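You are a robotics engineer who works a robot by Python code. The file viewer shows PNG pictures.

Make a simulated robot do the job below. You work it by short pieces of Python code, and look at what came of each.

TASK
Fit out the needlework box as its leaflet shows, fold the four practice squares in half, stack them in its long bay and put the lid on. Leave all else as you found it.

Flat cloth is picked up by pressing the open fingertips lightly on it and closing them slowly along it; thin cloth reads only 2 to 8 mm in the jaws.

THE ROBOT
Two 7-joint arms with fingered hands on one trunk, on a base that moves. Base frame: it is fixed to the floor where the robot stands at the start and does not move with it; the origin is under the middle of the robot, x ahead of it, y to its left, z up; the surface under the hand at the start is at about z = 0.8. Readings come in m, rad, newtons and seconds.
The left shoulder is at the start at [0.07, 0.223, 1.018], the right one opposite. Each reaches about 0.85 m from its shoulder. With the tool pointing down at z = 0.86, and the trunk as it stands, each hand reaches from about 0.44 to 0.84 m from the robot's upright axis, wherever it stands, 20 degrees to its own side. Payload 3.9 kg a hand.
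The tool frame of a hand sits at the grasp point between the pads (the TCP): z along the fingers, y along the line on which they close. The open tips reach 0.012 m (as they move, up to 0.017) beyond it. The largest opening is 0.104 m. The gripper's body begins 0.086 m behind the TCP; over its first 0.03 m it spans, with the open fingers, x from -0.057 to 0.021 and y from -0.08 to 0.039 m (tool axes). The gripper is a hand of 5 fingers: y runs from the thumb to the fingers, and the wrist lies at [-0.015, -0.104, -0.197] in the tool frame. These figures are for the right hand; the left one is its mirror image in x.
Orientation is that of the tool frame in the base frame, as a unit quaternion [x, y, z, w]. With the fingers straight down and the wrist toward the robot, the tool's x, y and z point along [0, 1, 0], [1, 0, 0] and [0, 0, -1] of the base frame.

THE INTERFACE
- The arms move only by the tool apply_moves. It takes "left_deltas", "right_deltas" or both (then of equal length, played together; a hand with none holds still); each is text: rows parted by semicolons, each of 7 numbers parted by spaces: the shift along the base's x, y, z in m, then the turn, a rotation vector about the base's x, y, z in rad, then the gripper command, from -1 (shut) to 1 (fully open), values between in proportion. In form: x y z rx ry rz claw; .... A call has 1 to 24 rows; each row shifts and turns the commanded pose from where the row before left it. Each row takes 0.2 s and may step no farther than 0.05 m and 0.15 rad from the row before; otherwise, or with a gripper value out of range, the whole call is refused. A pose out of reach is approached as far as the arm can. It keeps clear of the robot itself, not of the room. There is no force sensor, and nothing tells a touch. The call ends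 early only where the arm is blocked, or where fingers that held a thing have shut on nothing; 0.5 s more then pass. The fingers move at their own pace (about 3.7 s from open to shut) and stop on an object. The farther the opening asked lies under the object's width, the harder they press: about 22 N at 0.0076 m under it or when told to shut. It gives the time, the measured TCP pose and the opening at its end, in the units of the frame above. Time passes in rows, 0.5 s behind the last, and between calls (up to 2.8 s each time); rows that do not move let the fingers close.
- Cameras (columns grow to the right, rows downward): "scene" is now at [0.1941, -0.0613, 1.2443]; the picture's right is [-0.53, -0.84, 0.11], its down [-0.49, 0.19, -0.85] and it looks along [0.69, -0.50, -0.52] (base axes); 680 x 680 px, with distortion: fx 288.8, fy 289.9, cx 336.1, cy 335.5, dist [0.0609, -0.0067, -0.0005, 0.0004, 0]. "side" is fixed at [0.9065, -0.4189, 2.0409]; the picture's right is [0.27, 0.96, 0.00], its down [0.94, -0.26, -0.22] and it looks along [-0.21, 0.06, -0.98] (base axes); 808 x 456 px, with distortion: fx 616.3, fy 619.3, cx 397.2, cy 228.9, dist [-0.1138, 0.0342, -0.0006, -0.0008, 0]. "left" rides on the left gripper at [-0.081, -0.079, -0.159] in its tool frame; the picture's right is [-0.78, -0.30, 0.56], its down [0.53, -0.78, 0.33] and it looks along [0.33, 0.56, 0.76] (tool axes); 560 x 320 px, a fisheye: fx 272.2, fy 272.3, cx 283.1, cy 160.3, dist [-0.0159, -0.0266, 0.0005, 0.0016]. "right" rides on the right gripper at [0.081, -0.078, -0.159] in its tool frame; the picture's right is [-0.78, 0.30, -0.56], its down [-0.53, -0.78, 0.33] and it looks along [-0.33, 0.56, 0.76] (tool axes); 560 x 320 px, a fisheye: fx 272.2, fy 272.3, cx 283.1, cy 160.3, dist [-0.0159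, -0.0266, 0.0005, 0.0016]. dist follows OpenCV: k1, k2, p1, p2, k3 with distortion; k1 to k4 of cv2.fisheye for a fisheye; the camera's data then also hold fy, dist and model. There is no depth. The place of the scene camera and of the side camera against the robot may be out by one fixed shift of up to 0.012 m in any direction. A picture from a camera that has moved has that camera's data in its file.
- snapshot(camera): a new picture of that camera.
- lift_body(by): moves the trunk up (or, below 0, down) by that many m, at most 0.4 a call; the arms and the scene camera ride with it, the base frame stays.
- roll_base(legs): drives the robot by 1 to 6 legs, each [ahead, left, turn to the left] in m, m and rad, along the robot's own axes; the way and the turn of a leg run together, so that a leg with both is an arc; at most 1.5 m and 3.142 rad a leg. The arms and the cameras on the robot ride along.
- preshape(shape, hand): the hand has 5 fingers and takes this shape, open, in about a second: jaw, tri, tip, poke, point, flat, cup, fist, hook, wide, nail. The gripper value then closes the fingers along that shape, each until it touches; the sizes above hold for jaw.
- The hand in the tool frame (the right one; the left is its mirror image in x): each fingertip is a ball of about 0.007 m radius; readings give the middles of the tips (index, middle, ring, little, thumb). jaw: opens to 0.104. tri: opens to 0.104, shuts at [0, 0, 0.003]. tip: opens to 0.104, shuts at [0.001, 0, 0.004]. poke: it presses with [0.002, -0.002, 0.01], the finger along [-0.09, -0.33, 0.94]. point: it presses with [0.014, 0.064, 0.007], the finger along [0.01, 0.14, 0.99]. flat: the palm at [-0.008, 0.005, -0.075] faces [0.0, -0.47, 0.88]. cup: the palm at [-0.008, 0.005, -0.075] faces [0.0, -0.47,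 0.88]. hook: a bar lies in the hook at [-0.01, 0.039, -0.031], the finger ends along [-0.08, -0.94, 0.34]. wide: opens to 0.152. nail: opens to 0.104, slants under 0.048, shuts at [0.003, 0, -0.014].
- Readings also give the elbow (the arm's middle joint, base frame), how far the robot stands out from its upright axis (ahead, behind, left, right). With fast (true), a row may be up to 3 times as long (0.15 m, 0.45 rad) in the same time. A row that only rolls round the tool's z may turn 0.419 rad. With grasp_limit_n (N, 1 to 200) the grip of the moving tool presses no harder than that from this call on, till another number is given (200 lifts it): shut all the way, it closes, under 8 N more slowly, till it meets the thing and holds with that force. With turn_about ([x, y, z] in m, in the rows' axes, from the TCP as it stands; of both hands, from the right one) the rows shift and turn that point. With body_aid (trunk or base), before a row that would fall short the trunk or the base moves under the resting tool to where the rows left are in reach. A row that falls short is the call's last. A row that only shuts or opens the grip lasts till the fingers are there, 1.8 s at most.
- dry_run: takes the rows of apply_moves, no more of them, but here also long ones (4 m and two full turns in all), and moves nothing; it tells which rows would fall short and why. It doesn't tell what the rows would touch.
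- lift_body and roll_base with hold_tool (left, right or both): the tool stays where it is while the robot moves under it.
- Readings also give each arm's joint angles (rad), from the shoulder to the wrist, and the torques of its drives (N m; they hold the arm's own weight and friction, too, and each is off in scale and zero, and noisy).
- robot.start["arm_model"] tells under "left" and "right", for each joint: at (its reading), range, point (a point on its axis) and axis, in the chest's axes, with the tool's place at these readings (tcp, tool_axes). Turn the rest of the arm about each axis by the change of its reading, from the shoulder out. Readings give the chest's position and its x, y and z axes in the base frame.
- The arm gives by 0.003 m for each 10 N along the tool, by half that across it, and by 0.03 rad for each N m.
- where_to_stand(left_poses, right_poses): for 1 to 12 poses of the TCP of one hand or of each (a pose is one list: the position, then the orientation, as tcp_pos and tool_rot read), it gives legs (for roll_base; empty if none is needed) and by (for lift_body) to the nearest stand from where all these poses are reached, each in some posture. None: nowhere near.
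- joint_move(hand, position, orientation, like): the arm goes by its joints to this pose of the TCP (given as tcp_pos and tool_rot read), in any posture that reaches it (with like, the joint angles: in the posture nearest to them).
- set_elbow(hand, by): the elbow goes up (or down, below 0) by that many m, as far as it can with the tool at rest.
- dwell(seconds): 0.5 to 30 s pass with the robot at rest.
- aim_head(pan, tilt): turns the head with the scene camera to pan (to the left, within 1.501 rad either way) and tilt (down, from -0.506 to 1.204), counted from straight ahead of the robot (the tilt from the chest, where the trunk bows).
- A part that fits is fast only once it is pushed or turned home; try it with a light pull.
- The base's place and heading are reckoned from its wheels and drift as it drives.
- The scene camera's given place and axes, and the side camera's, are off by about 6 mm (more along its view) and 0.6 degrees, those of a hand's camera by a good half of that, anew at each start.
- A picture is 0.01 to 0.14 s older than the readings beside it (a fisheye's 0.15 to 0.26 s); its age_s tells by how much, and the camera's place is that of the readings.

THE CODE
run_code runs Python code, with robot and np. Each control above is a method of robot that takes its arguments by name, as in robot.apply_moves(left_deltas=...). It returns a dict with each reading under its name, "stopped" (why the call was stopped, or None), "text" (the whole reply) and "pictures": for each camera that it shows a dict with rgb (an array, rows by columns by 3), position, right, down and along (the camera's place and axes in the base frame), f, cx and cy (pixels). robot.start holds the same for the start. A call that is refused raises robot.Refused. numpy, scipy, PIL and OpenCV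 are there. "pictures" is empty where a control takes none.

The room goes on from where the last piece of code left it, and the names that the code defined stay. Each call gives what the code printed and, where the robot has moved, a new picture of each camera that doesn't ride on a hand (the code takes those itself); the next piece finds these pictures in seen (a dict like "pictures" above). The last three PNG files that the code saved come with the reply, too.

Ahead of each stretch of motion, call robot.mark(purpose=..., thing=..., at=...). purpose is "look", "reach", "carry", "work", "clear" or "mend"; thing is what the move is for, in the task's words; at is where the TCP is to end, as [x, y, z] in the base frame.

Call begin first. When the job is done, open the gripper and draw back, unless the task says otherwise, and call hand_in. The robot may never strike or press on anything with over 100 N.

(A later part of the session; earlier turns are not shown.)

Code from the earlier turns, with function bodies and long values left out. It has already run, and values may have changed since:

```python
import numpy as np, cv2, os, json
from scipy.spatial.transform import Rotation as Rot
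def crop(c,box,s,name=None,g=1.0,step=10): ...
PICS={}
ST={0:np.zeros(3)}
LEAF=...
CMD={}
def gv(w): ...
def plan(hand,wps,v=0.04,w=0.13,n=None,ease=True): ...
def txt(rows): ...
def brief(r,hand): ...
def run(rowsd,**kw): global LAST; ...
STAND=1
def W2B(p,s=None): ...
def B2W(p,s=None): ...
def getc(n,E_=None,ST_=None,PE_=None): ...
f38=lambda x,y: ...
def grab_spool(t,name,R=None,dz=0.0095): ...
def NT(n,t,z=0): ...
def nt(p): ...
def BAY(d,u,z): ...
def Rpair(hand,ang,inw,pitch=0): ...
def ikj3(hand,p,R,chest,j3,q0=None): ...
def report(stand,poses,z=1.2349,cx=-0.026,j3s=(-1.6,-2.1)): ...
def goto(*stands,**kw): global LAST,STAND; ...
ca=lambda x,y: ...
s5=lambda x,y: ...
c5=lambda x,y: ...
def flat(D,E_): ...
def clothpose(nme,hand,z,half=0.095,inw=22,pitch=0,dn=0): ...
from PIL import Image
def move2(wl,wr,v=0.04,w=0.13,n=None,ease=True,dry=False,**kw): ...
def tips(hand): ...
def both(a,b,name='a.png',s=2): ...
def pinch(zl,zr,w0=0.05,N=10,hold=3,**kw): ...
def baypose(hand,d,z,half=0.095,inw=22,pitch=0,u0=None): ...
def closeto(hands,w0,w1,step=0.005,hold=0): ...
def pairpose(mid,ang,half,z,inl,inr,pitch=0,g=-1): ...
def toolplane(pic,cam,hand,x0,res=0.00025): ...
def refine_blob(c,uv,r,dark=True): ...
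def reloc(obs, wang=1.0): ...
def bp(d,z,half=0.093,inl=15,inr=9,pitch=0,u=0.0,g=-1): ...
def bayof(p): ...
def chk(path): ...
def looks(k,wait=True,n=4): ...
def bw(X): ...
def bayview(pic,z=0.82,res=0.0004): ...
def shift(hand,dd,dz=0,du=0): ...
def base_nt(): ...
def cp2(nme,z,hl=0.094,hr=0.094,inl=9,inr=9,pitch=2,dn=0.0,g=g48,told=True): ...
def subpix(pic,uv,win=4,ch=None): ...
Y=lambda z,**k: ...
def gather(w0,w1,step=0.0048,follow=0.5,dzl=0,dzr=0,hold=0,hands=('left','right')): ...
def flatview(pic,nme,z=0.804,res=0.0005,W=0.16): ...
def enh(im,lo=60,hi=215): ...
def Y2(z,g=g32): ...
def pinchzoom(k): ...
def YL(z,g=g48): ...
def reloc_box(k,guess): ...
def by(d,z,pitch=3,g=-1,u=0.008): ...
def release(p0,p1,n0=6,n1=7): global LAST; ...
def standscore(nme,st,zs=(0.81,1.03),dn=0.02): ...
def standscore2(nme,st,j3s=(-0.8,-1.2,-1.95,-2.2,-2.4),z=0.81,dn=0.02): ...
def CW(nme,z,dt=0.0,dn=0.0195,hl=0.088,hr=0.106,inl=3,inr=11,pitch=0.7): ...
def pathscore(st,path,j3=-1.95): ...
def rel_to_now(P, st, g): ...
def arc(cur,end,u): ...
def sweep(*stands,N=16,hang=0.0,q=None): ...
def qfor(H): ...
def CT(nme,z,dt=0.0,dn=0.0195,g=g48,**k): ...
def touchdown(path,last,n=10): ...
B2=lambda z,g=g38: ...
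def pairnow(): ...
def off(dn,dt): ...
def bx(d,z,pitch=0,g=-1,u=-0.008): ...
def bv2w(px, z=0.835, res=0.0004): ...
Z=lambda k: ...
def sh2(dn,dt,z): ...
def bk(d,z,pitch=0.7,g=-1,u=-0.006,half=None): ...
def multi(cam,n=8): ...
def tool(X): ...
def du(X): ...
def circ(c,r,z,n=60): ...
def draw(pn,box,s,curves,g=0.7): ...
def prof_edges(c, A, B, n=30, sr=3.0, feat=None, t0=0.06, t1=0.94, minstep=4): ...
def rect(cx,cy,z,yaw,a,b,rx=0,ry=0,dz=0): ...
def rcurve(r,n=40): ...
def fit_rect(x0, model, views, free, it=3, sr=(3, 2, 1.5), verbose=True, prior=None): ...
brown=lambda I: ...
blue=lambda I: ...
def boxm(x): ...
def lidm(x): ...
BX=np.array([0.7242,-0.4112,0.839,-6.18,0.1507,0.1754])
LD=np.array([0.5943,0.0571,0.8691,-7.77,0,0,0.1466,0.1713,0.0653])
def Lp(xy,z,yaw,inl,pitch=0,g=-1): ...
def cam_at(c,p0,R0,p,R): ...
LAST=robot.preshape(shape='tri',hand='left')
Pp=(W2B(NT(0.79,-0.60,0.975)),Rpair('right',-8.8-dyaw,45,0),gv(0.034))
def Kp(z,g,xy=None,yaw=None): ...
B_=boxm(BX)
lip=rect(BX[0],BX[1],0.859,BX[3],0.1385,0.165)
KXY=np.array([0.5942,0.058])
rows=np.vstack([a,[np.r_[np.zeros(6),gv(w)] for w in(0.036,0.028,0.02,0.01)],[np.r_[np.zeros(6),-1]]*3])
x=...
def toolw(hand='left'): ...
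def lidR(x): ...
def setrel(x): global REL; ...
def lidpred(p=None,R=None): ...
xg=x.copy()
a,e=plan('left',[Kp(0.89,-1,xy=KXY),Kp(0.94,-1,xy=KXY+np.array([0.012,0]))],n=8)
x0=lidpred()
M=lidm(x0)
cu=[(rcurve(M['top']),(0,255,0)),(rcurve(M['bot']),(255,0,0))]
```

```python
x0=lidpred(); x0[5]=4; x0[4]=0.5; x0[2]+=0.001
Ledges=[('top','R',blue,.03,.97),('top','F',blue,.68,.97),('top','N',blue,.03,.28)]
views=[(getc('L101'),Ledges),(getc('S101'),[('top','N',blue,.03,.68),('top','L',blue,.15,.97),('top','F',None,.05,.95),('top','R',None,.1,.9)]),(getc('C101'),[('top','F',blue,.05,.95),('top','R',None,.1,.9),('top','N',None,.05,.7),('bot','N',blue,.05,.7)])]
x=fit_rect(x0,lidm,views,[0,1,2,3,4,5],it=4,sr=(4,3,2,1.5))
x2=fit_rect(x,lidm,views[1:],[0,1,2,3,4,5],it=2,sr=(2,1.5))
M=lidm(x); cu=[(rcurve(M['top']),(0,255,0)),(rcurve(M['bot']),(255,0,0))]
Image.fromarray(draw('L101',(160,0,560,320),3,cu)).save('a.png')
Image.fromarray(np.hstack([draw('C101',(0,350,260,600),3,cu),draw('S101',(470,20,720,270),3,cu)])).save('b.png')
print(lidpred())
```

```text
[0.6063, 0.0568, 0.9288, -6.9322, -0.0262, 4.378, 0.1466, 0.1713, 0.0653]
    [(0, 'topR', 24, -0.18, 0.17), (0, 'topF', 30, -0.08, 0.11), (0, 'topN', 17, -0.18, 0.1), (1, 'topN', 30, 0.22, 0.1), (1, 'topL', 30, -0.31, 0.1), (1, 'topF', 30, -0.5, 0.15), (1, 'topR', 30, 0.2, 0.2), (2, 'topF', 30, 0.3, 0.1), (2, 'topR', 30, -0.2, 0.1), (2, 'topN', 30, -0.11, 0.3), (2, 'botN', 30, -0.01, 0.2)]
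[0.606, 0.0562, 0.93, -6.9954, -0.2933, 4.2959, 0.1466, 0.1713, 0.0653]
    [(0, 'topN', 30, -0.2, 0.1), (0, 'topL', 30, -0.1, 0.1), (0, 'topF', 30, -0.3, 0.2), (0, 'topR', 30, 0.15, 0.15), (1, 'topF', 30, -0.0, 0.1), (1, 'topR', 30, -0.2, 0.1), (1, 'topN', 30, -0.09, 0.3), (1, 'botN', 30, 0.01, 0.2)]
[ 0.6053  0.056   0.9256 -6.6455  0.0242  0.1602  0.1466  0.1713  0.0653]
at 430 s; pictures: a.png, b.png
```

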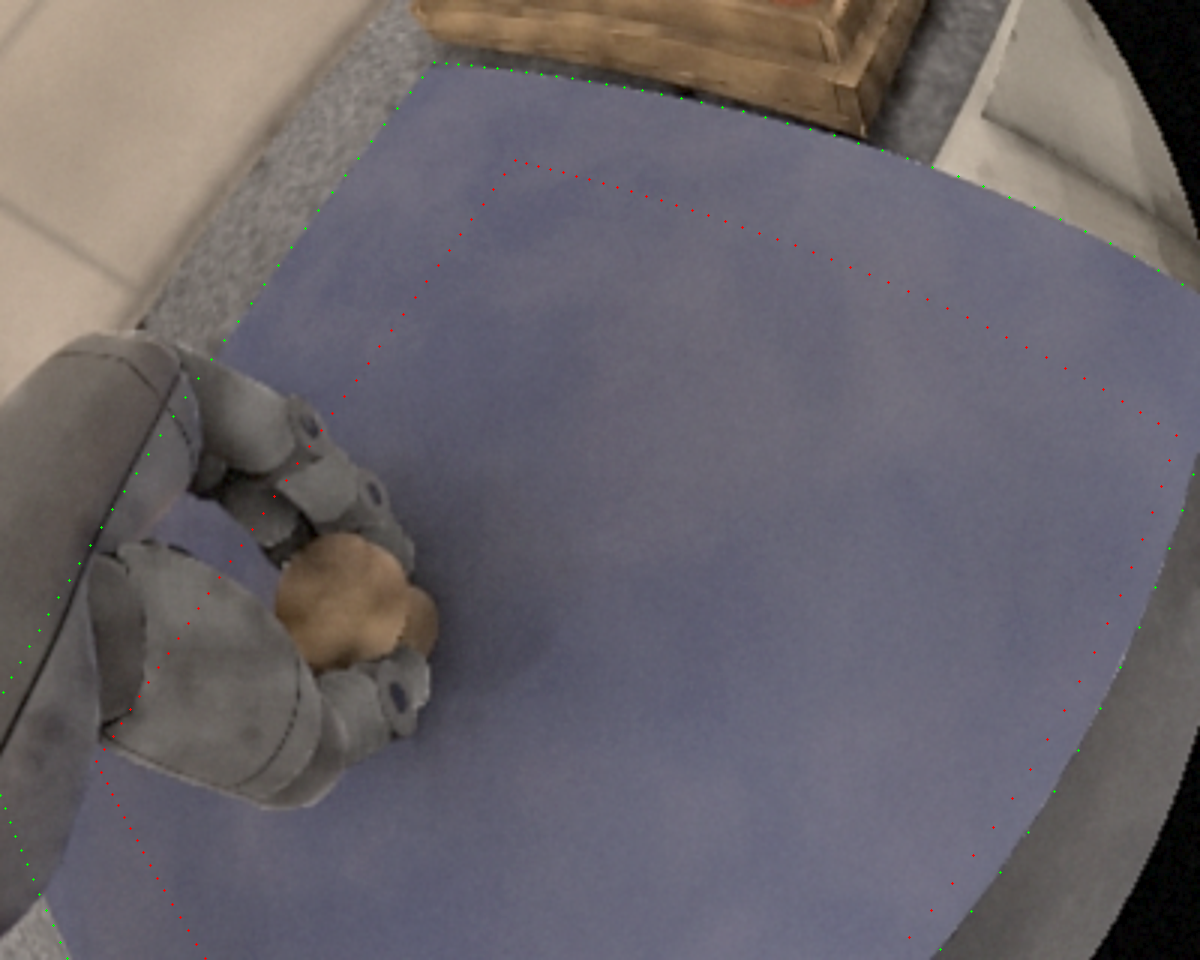

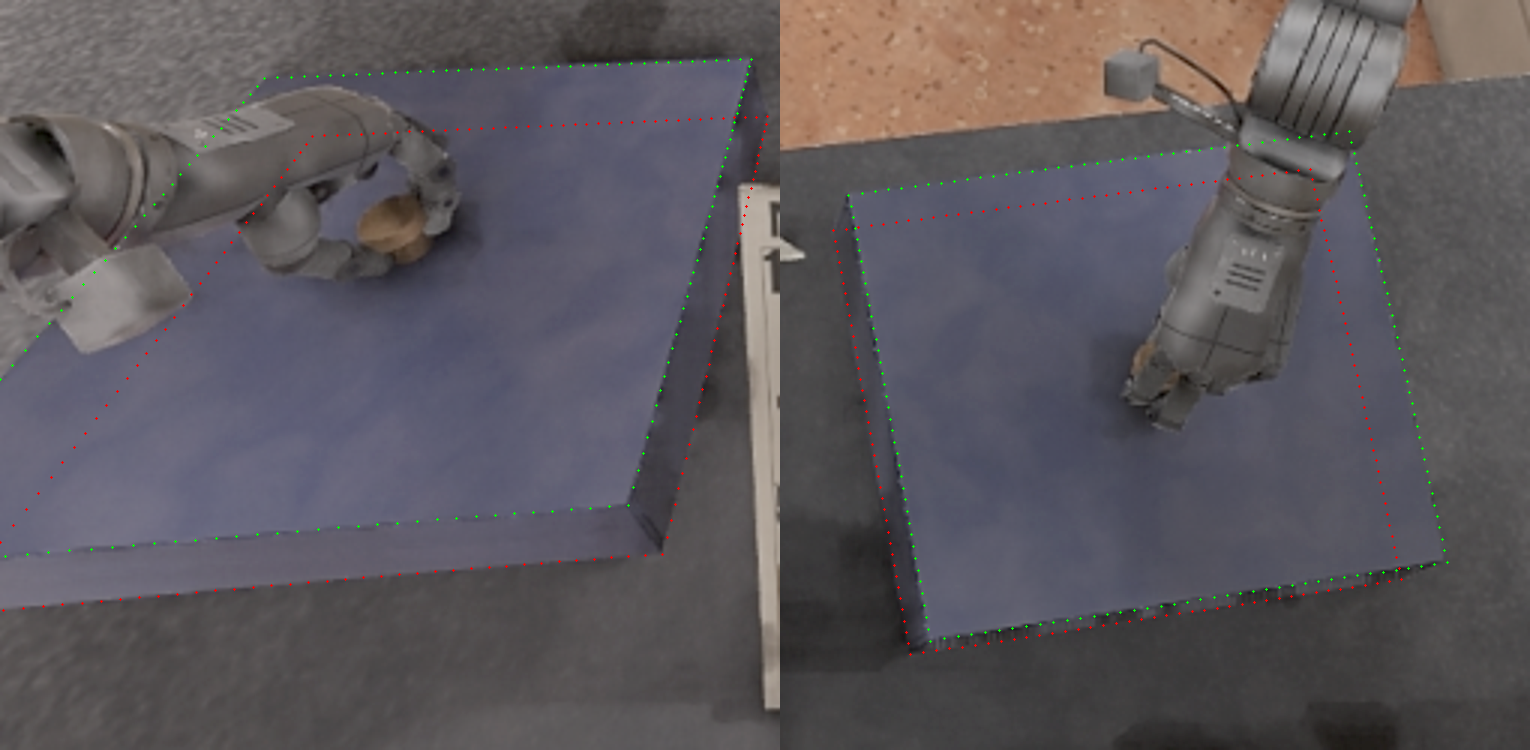

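```python
xl=x.copy(); xl[4]=-0.1; setrel(xl)
def lidcmd(xy,z,yaw=None,rx=0,ry=0):
    M=lidR([0,0,0,BX[3] if yaw is None else yaw,rx,ry]); R=M@REL[1].T; p=np.r_[xy[:2],z]-R@REL[0]
    Zw=Rot.from_euler('z',ST[STAND][2]).as_matrix(); return (W2B(p),Zw.T@R,-1)
way=[lidcmd(NT(0.68,0.14),0.972,-6.7,0,1.5),lidcmd(NT(0.765,0.105),0.988,-6.5),lidcmd(NT(0.788,0.0),0.988,-6.3),lidcmd(NT(0.785,-0.2),0.988),lidcmd(BX[:2],0.984)]
print(nt(np.r_[BX[:2],0])); chk([(w,Pp) for w in way])
a,e=plan('left',way,n=24)
# clearance of the lid's outline to the leaflet along the way
p=CMD['left'][0].copy(); R=CMD['left'][1].copy(); Zw=Rot.from_euler('z',ST[STAND][2]).as_matrix(); out=[]
for r in a:
    p=p+r[:3]; R=Rot.from_rotvec(r[3:6]).as_matrix()@R; M=lidm(lidpred(B2W(p),Zw@R)); P_=np.vstack([rcurve(M['top'],20),rcurve(M['bot'],20)])
    out.append((round(float(np.linalg.norm(P_[:,None]-LEAF[None],axis=2).min()),3),round(float(P_[:,2].min()),3),round(float(max(nt(X)[0] for X in M['top'].values())),3)))
print(out); print(robot.dry_run(left_deltas=txt(a))['text'][:200])
```

```text
[ 0.7765 -0.301   0.    ]
left ['e0.000 c0.185', 'e0.000 c0.181', 'e0.000 c0.134', 'e0.000 c0.129', 'e0.000 c0.124'] [ 1.85  0.06 -2.09  1.46  1.13 -0.8   1.32]
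right ['e0.000 c0.161', 'e0.000 c0.161', 'e0.000 c0.161', 'e0.000 c0.161', 'e0.000 c0.161'] [ 1.51  1.02 -1.66  1.17  2.07 -0.93 -0.83]
[(0.058, 0.864, 0.757), (0.057, 0.876, 0.776), (0.057, 0.887, 0.795), (0.06, 0.897, 0.816), (0.066, 0.905, 0.839), (0.079, 0.912, 0.867), (0.095, 0.918, 0.896), (0.106, 0.922, 0.915), (0.11, 0.923, 0.922), (0.114, 0.923, 0.928), (0.119, 0.923, 0.935), (0.123, 0.923, 0.941), (0.126, 0.923, 0.945), (0.126, 0.923, 0.946), (0.124, 0.923, 0.946), (0.122, 0.923, 0.944), (0.119, 0.923, 0.942), (0.117, 0.923, 0.94), (0.114, 0.923, 0.938), (0.113, 0.922, 0.937), (0.111, 0.922, 0.935), (0.11, 0.921, 0.933), (0.109, 0.92, 0.932), (0.109, 0.919, 0.93)]
every row is in reach
left fingertips at the last pose, as now bent (base frame): [[0.712, -0.44, 0.993], [0.721, -0.425, 0.995], [0.708, -0.4, 1.06], [0.713, -0.389, 1.065], [0.692, -0.417, 0.993]]
at 430 s; pictures: scene, side
```

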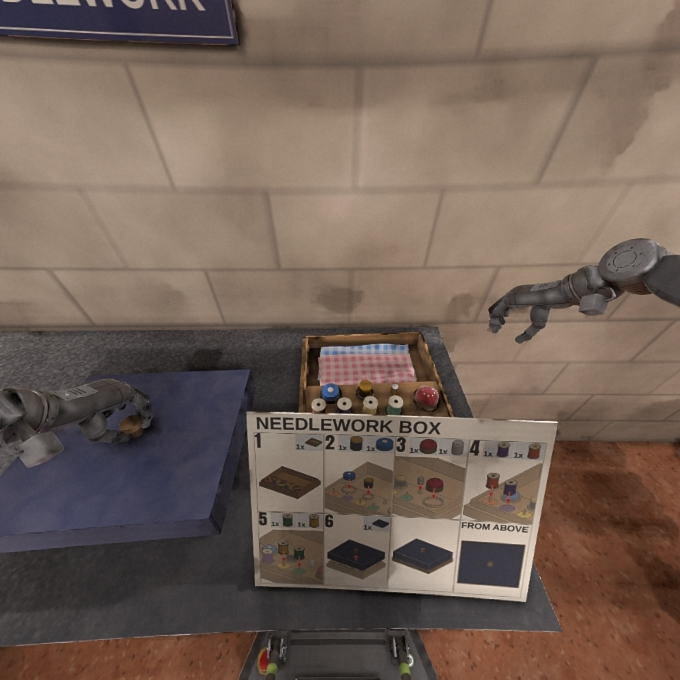

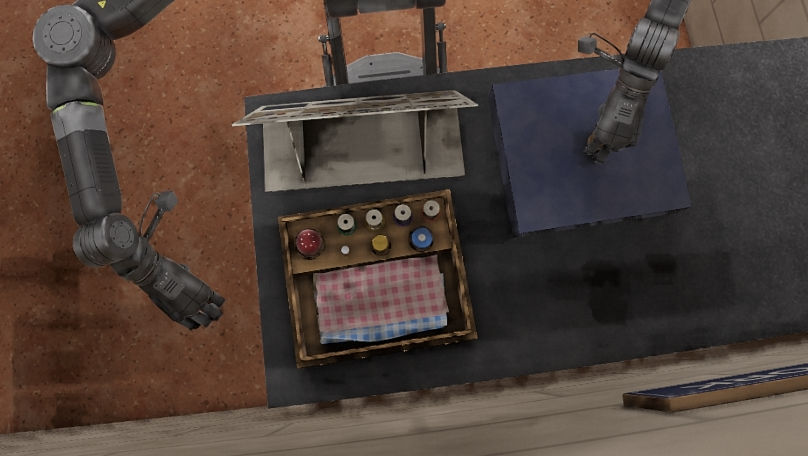

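```python
way=[lidcmd(NT(0.68,0.14),0.972,-6.7,0,1.5),lidcmd(NT(0.755,0.115),0.987,-6.4),lidcmd(NT(0.78,0.06),0.988,-6.2)]
a,e=plan('left',way,n=11); ok=run({'left':a}); CMD['left']=e; brief(LAST,'left')
looks(102)
x0=lidpred(); print(np.round(x0,4))
views=[(getc('L102'),Ledges),(getc('S102'),[('top','N',blue,.03,.4),('top','L',blue,.15,.97),('top','F',blue,.05,.95),('top','R',None,.1,.9)]),(getc('C102'),[('top','F',blue,.65,.95),('top','R',None,.1,.9),('top','N',None,.05,.7),('bot','N',blue,.05,.7)])]
x=fit_rect(x0,lidm,views,[0,1,2,3,4,5],it=4,sr=(5,3,2,1.5))
M=lidm(x); cu=[(rcurve(M['top']),(0,255,0)),(rcurve(M['bot']),(255,0,0))]
Image.fromarray(draw('L102',(160,0,560,320),3,cu)).save('a.png')
Image.fromarray(np.hstack([draw('C102',(60,260,340,510),3,cu),draw('S102',(440,120,720,370),3,cu)])).save('b.png')
```

```text
left t433.1 stop None tcp [ 0.7715 -0.0694  0.9992] err mm [ 0.4 -0.1  0.2] rot err deg [-0.59 -0.14  0.23] open 0.0212 elb [0.467, 0.213, 1.258] q [ 1.75  1.05 -1.95  1.73  1.29 -0.65  0.44]
[ 0.7808 -0.0549  0.9883 -5.9729 -0.5656 -0.2246  0.1466  0.1713  0.0653]
[0.7805, -0.054, 0.9884, -6.8048, -1.5873, 1.0557, 0.1466, 0.1713, 0.0653]
    [(0, 'topR', 28, 0.04, 0.14), (0, 'topF', 30, -0.18, 0.09), (0, 'topN', 15, -0.09, 0.1), (1, 'topN', 30, 0.11, 0.1), (1, 'topL', 30, -0.06, 0.15), (1, 'topF', 30, -0.1, 0.1), (1, 'topR', 30, -0.13, 0.3), (2, 'topF', 30, 0.3, 0.09), (2, 'topR', 30, -0.13, 0.3), (2, 'topN', 29, 0.0, 0.13), (2, 'botN', 30, -0.09, 0.14)]
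at 434 s; pictures: scene, side, a.png, b.png
```

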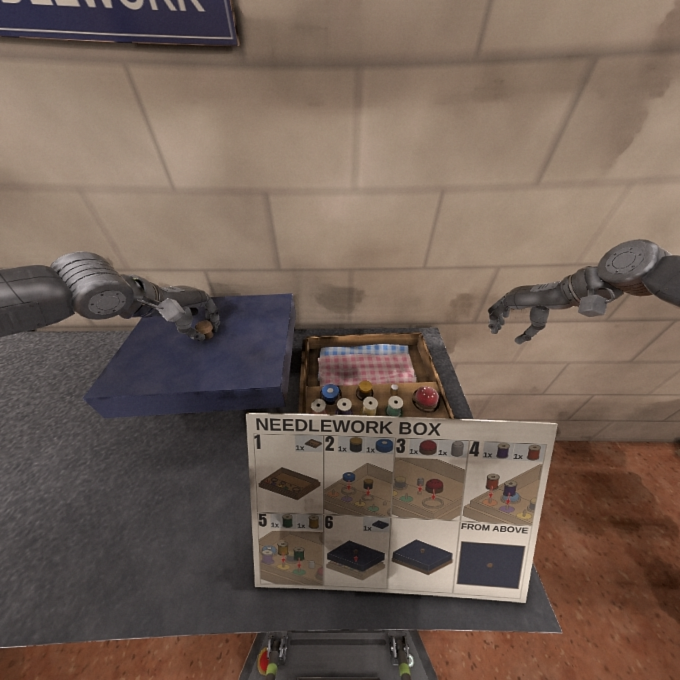

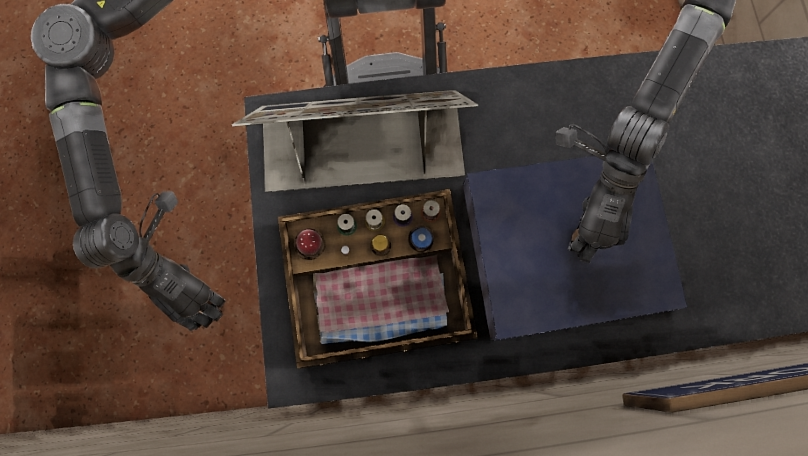

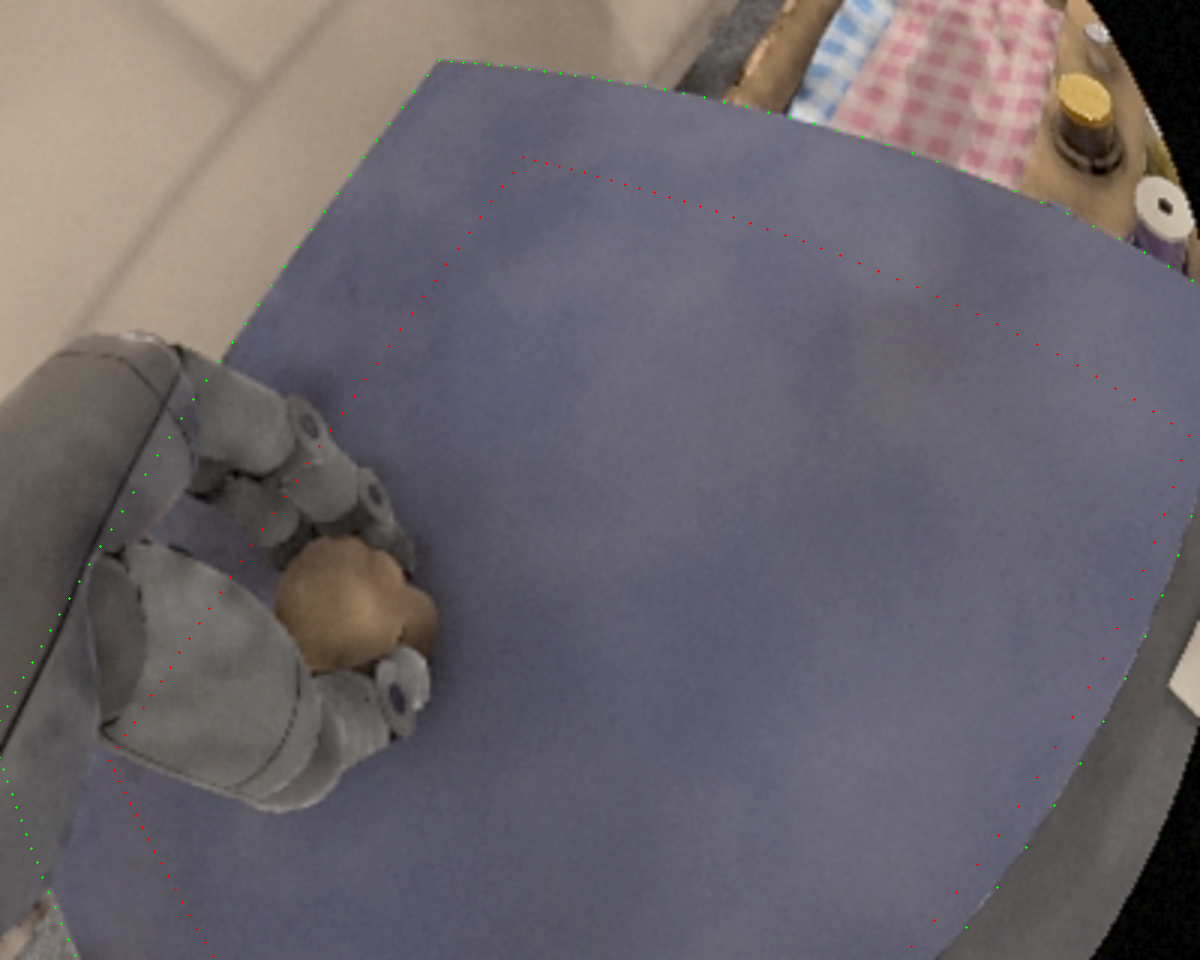

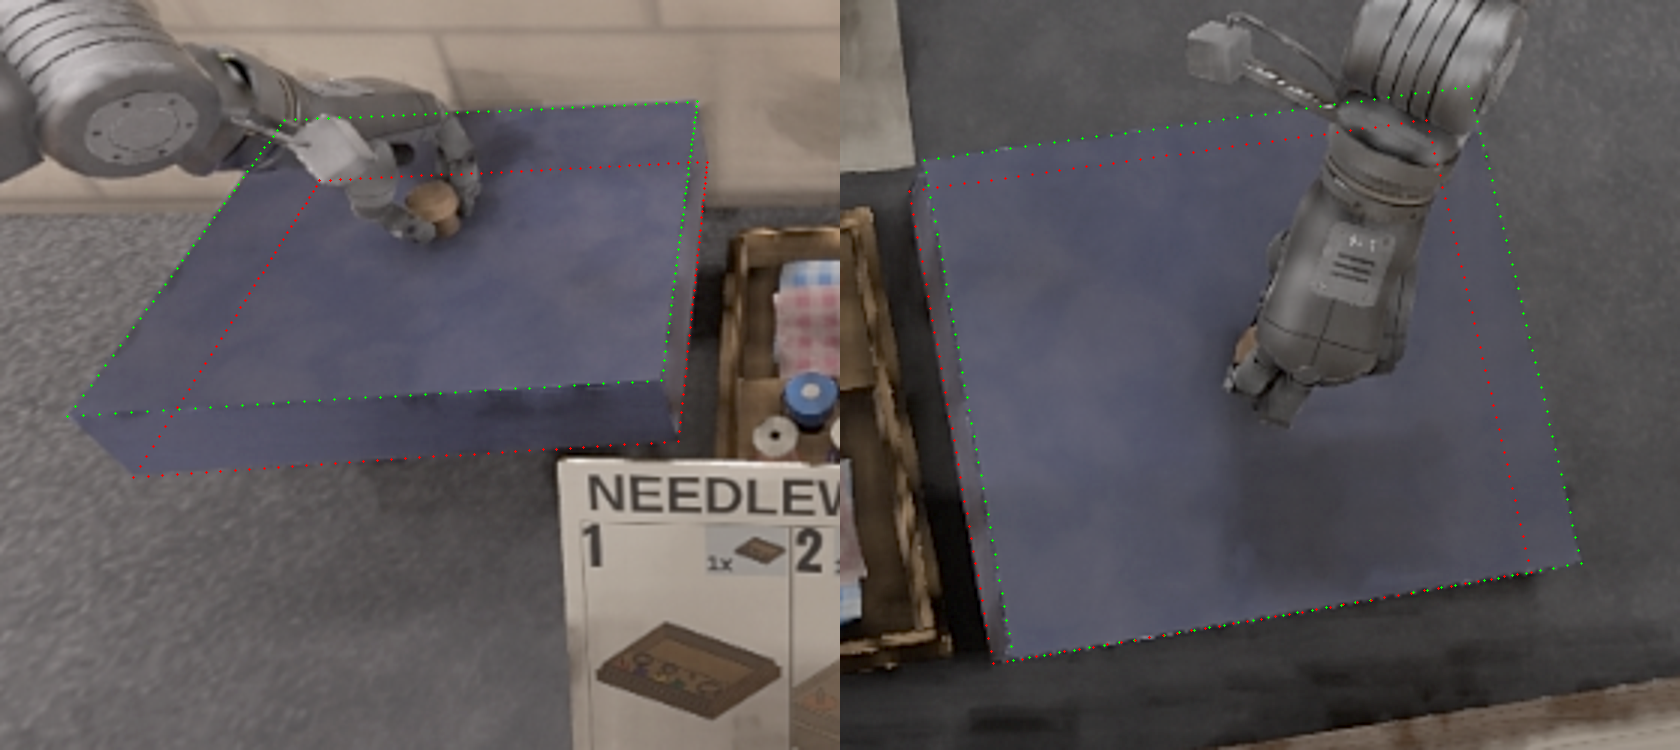

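```python
setrel(x)
way=[lidcmd(NT(0.782,-0.12),0.987),lidcmd(NT(0.778,-0.27),0.982),lidcmd(BX[:2],0.972)]
a,e=plan('left',way,n=15); ok=run({'left':a}); CMD['left']=e; brief(LAST,'left')
looks(103)
x0=lidpred(); print(np.round(x0,4))
M=lidm(x0); cu=[(rcurve(M['top']),(0,255,0)),(rcurve(M['bot']),(255,0,0))]
Image.fromarray(np.hstack([draw('L103',(160,0,560,320),2,cu),draw('R103',(0,0,400,320),2,cu)])).save('a.png')
Image.fromarray(np.hstack([draw('C103',(270,260,480,440),4,cu),draw('S103',(250,160,490,400),3,cu)])).save('b.png')
```

```text
left t437.2 stop None tcp [ 0.7028 -0.4257  0.9831] err mm [ 0.3 -1.   0.2] rot err deg [-0.37  0.03 -0.06] open 0.0216 elb [0.566, -0.061, 1.239] q [ 1.61  0.14 -1.82  1.47  0.9  -1.02  1.22]
[ 0.7245 -0.4125  0.9724 -6.2391 -0.3053 -0.1107  0.1466  0.1713  0.0653]
at 438 s; pictures: scene, side, a.png, b.png
```

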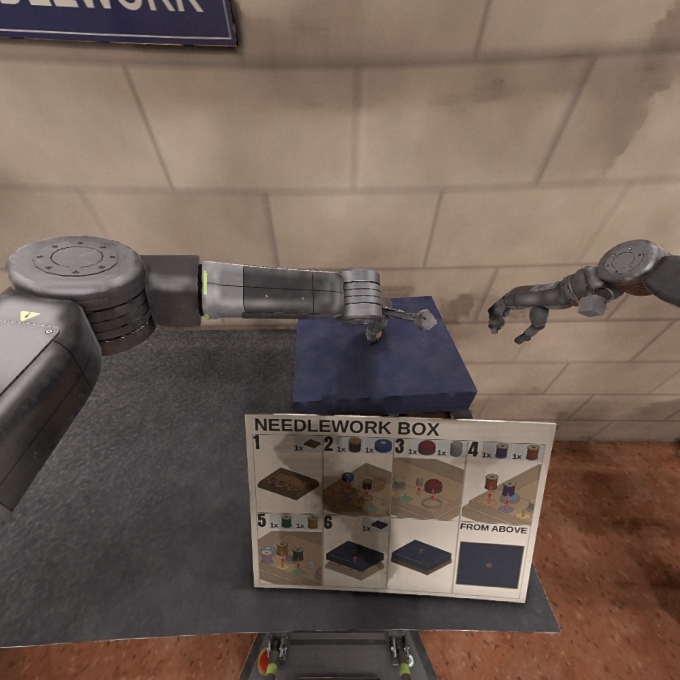

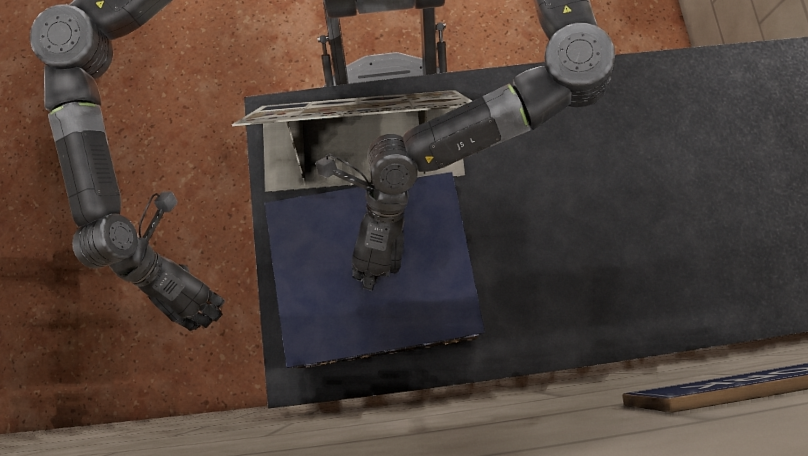

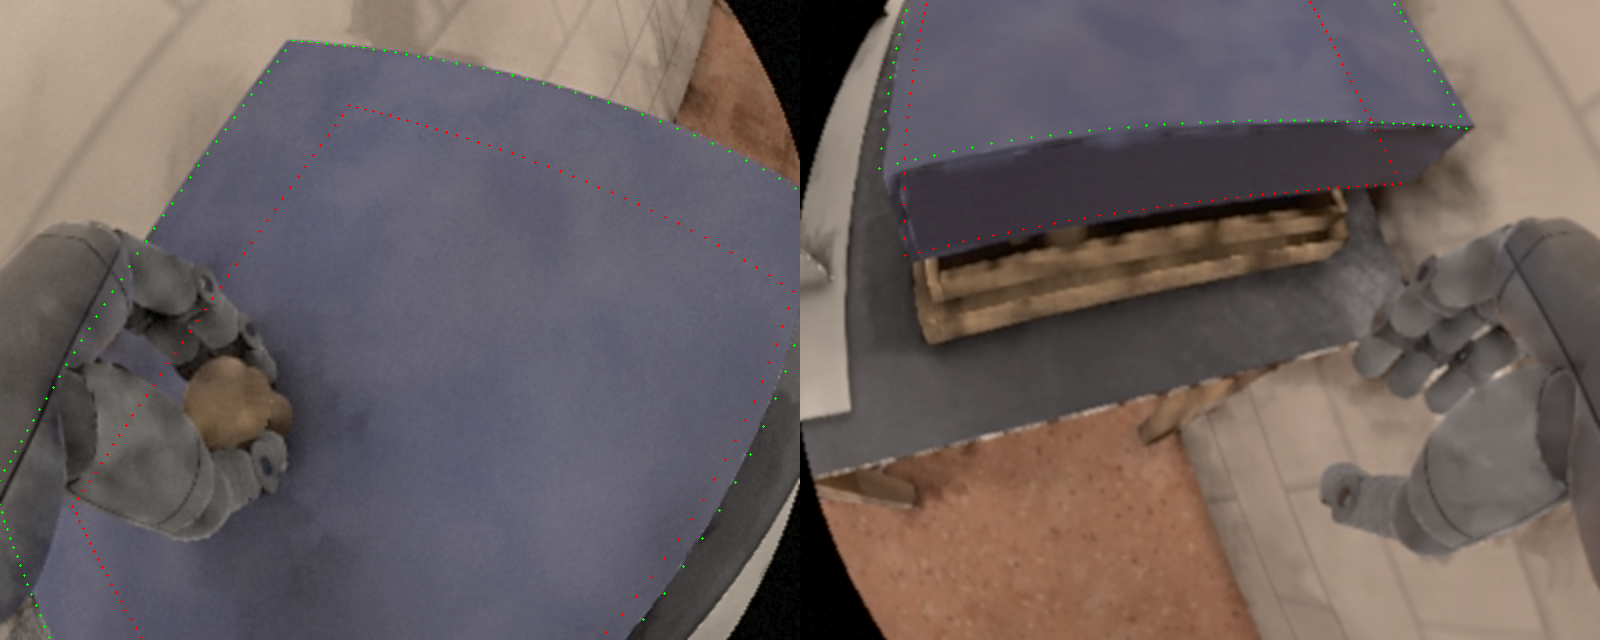

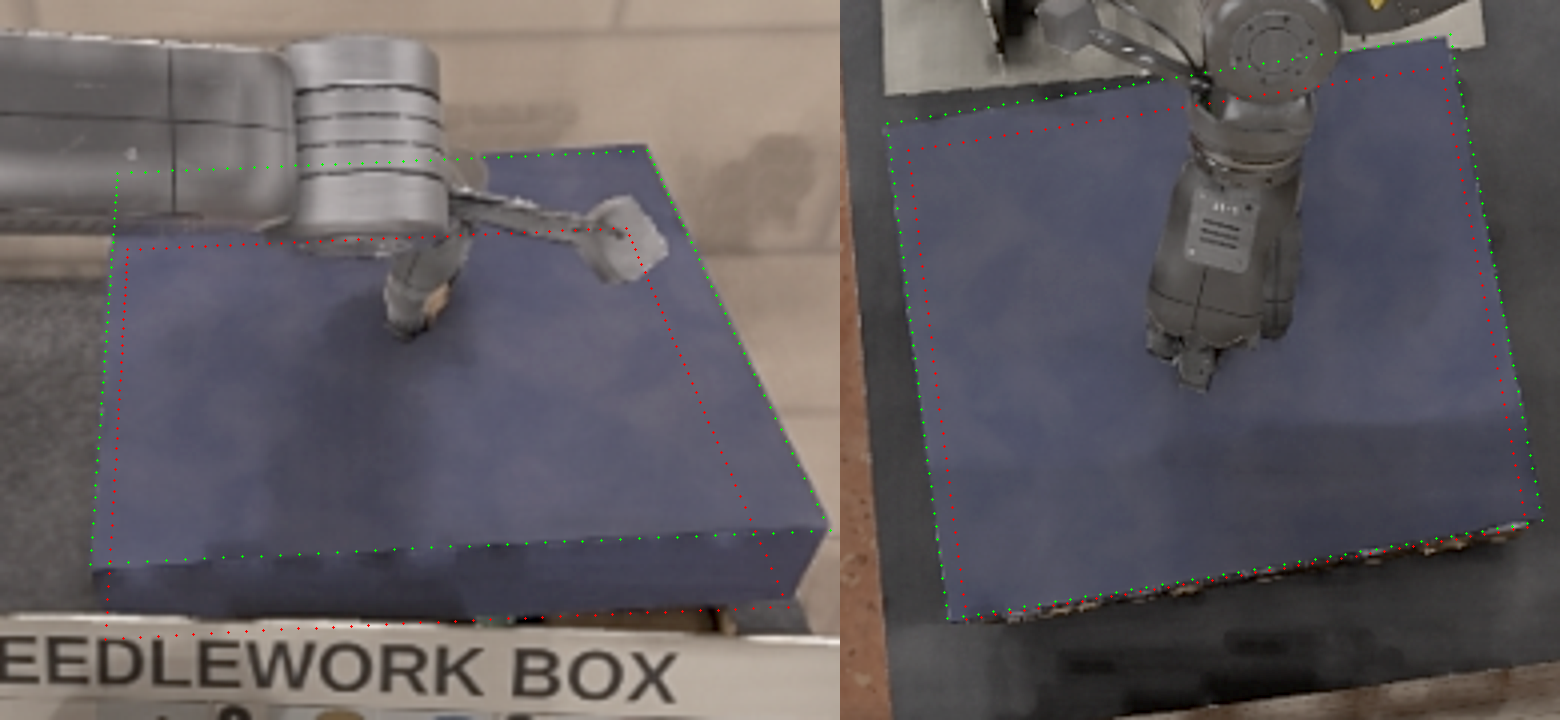

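```python
def lviews(k,use='LSCR'):
    V={'L':(getc('L%d'%k),[('top','R',blue,.03,.97),('top','F',blue,.68,.97),('top','N',blue,.03,.28)]),
       'S':(getc('S%d'%k),[('top','N',blue,.03,.3),('top','N',blue,.82,.97),('top','L',blue,.05,.97),('top','F',blue,.05,.95),('top','R',blue,.05,.95)]),
       'C':(getc('C%d'%k),[('top','F',blue,.72,.97),('top','R',blue,.05,.95),('top','L',blue,.05,.7),('top','N',None,.05,.95)]),
       'R':(getc('R%d'%k),[('top','R',blue,.1,.9),('top','F',blue,.65,.97),('bot','R',blue,.1,.9),('top','N',blue,.03,.3)])}
    return [V[u] for u in use]
def avg(k,n=5):
    for p,cam in(('L','left'),('R','right'),('S','side'),('C','scene')): PICS[p+str(k)]['c']['rgb']=multi(cam,n)['rgb']
avg(103)
x0=lidpred(); x0[3]+=0.4; x0[5]-=0.5
x=fit_rect(x0,lidm,lviews(103),[0,1,2,3,4,5],it=4,sr=(5,3,2,1.5))
for use in('SC','LS','SR'):
    print(use); fit_rect(x,lidm,lviews(103,use),[0,1,2,3,4,5],it=2,sr=(2.5,1.5))
print(BX)
# where the right camera sees the box
B_=boxm(BX); lip=rect(BX[0],BX[1],0.859,BX[3],0.1385,0.165); M=lidm(x)
Image.fromarray(draw('R103',(20,0,350,190),4,[(rcurve(B_['led']),(255,255,0)),(rcurve(B_['bot']),(255,0,255)),(rcurve(M['top']),(0,255,0)),(rcurve(M['bot']),(255,0,0))])).save('a.png')
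```

```text
[0.7255, -0.4133, 0.9729, -5.8294, -0.2935, -0.5639, 0.1466, 0.1713, 0.0653]
    [(0, 'topR', 29, -0.11, 0.19), (0, 'topF', 30, -0.16, 0.21), (0, 'topN', 12, 1.04, 0.16), (1, 'topN', 30, -0.04, 0.2), (1, 'topN', 30, -0.13, 0.0), (1, 'topL', 30, 0.24, 0.08), (1, 'topF', 29, 0.3, 0.31), (1, 'topR', 30, -0.08, 0.19), (2, 'topF', 30, 0.41, 0.1), (2, 'topR', 30, 0.22, 0.08), (2, 'topL', 30, 0.48, 0.08), (2, 'topN', 26, 0.11, 0.47), (3, 'topR', 21, 1.15, 0.17), (3, 'topF', 15, 1.23, 0.1), (3, 'topN', 26, 0.13, 0.16)]
SC
[0.7257, -0.4125, 0.9727, -5.6937, -0.9149, -0.5875, 0.1466, 0.1713, 0.0653]
    [(0, 'topN', 30, 0.0, 0.19), (0, 'topN', 30, 0.08, 0.0), (0, 'topL', 30, -0.0, 0.1), (0, 'topF', 29, 0.29, 0.3), (0, 'topR', 30, 0.19, 0.1), (1, 'topF', 30, -0.09, 0.1), (1, 'topR', 30, 0.1, 0.09), (1, 'topL', 30, 0.3, 0.1), (1, 'topN', 26, 0.19, 0.16)]
LS
[0.7256, -0.4126, 0.9723, -5.8023, -0.7415, -0.3186, 0.1466, 0.1713, 0.0653]
    [(0, 'topR', 29, -0.07, 0.09), (0, 'topF', 30, 0.0, 0.09), (0, 'topN', 14, 1.01, 0.15), (1, 'topN', 30, -0.22, 0.15), (1, 'topN', 30, -0.0, 0.01), (1, 'topL', 30, 0.11, 0.1), (1, 'topF', 29, 0.31, 0.32), (1, 'topR', 30, 0.19, 0.11)]
SR
[0.7257, -0.4137, 0.9748, -6.1002, 0.6676, -1.2713, 0.1466, 0.1713, 0.0653]
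    [(0, 'topN', 30, 0.09, 0.15), (0, 'topN', 30, -0.05, 0.01), (0, 'topL', 30, 0.11, 0.2), (0, 'topF', 29, 0.4, 0.3), (0, 'topR', 30, -0.23, 0.4), (1, 'topR', 22, 0.31, 0.21), (1, 'topF', 24, 0.21, 0.37), (1, 'topN', 26, 0.29, 0.2)]
[ 0.7242 -0.4112  0.839  -6.18    0.1507  0.1754]
at 438 s; pictures: a.png
```

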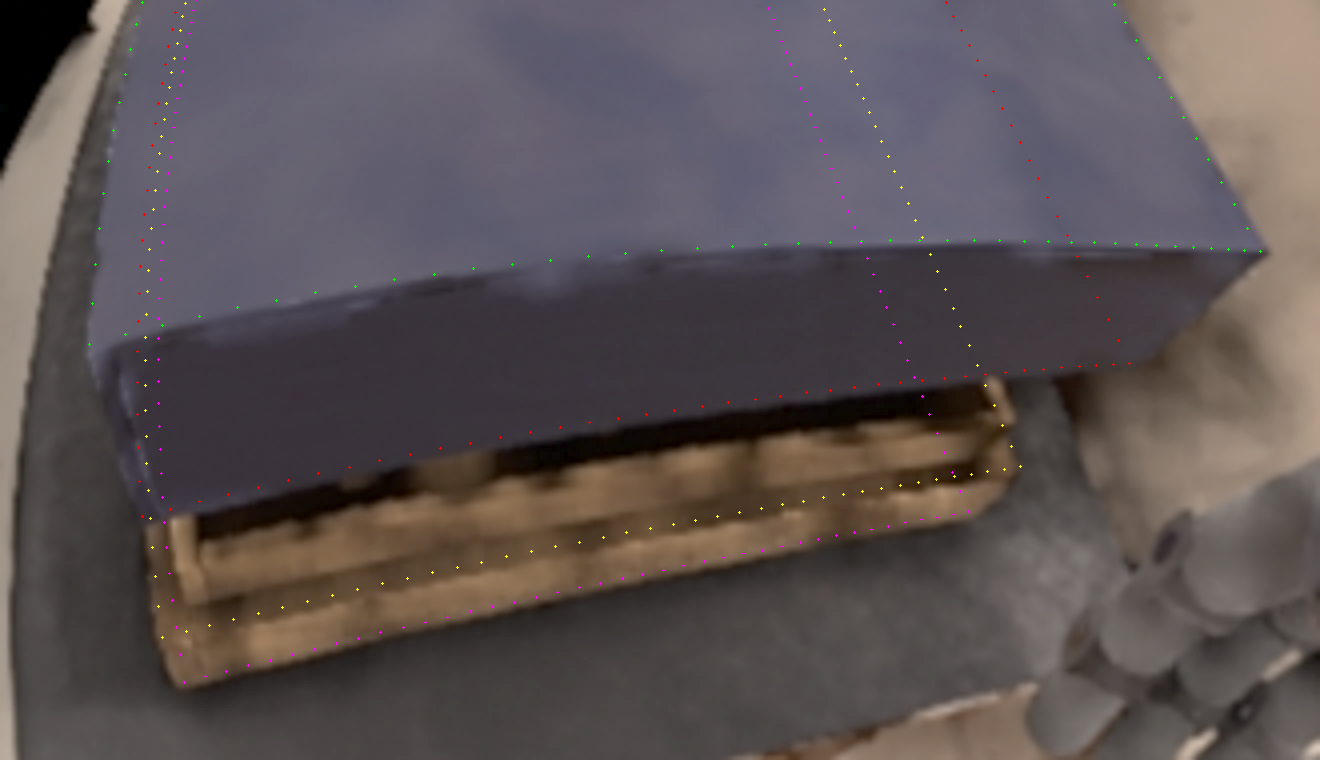

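```python
def delta_cmd(x,tgt):
    # move the commanded pose by what takes the lid from pose x to pose tgt
    Zw=Rot.from_euler('z',ST[STAND][2]).as_matrix(); p,R,g=CMD['left']; pw=B2W(p); D=lidR(tgt)@lidR(x).T
    return (W2B(np.array(tgt[:3])+D@(pw-x[:3])),Zw.T@D@Zw@R,g)
def T_(z): return np.array([BX[0],BX[1],z,BX[3],0,0])
x=fit_rect(x,lidm,lviews(103,'LSC'),[0,1,2,3,4,5],it=2,sr=(2.5,1.5)); setrel(x)
way=[delta_cmd(x,T_(0.955)),delta_cmd(x,T_(0.9315))]
chk([(w,Pp) for w in way+[delta_cmd(x,T_(0.895))]])
a,e=plan('left',way,n=7); ok=run({'left':a}); CMD['left']=e; brief(LAST,'left')
looks(104); avg(104); x0=lidpred(); print(np.round(x0,4))
x=fit_rect(x0,lidm,lviews(104,'LSC'),[0,1,2,3,4,5],it=4,sr=(4,3,2,1.5))
fit_rect(x,lidm,lviews(104,'SC'),[0,1,2,3,4,5],it=2,sr=(2.5,1.5))
M=lidm(x); cu=[(rcurve(M['top']),(0,255,0)),(rcurve(M['bot']),(255,0,0))]
Image.fromarray(crop(PICS['R104']['c'],(20,0,350,190),4,g=0.6,step=0)).save('a.png')
Image.fromarray(np.hstack([draw('C104',(270,260,480,440),4,cu),draw('S104',(250,160,490,400),3,cu)])).save('b.png')
print(LAST['left_joint torques'])
```

```text
[0.7254, -0.4124, 0.9721, -5.7804, -0.9445, -0.35, 0.1466, 0.1713, 0.0653]
    [(0, 'topR', 29, -0.09, 0.09), (0, 'topF', 30, -0.09, 0.1), (0, 'topN', 16, 0.81, 0.2), (1, 'topN', 30, -0.3, 0.2), (1, 'topN', 30, -0.01, 0.0), (1, 'topL', 30, -0.01, 0.1), (1, 'topF', 29, 0.4, 0.3), (1, 'topR', 30, 0.3, 0.1), (2, 'topF', 30, 0.4, 0.1), (2, 'topR', 30, 0.21, 0.05), (2, 'topL', 30, 0.29, 0.1), (2, 'topN', 27, 0.11, 0.2)]
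left ['e0.000 c0.100', 'e0.000 c0.082', 'e0.000 c0.056'] [ 1.43  0.11 -1.82  1.38  0.74 -0.99  1.21]
right ['e0.000 c0.161', 'e0.000 c0.161', 'e0.000 c0.161'] [ 1.53  1.02 -1.71  1.18  2.09 -0.91 -0.83]
left t440.1 stop None tcp [ 0.7022 -0.424   0.9428] err mm [ 0.8 -0.3  0.5] rot err deg [-0.53 -0.26  0.28] open 0.0216 elb [0.564, -0.066, 1.214] q [ 1.53  0.12 -1.84  1.43  0.82 -0.99  1.24]
[ 0.7249 -0.4103  0.9317 -5.8427 -0.1825 -0.2219  0.1466  0.1713  0.0653]
[0.7242, -0.4107, 0.9317, -4.6226, -1.9179, 1.08, 0.1466, 0.1713, 0.0653]
    [(0, 'topR', 29, -0.0, 0.01), (0, 'topF', 30, -0.19, 0.09), (0, 'topN', 14, 0.94, 0.15), (1, 'topN', 30, -0.4, 0.1), (1, 'topN', 30, -0.04, 0.15), (1, 'topL', 30, 0.2, 0.2), (1, 'topF', 30, 0.31, 0.1), (1, 'topR', 30, 0.21, 0.15), (2, 'topF', 30, 0.4, 0.1), (2, 'topR', 30, 0.1, 0.1), (2, 'topL', 30, 0.3, 0.1), (2, 'topN', 28, 0.18, 0.18)]
[0.7246, -0.4108, 0.9325, -4.5467, -1.6274, 0.6421, 0.1466, 0.1713, 0.0653]
    [(0, 'topN', 30, 0.0, 0.1), (0, 'topN', 30, 0.01, 0.1), (0, 'topL', 30, 0.05, 0.14), (0, 'topF', 30, 0.11, 0.09), (0, 'topR', 30, 0.12, 0.19), (1, 'topF', 30, -0.11, 0.11), (1, 'topR', 30, 0.1, 0.09), (1, 'topL', 30, 0.26, 0.06), (1, 'topN', 28, 0.27, 0.2)]
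[20.74, 0.02, 9.15, -0.37, -1.03, 0.35, 0.04]
at 441 s; pictures: scene, side, a.png, b.png
```

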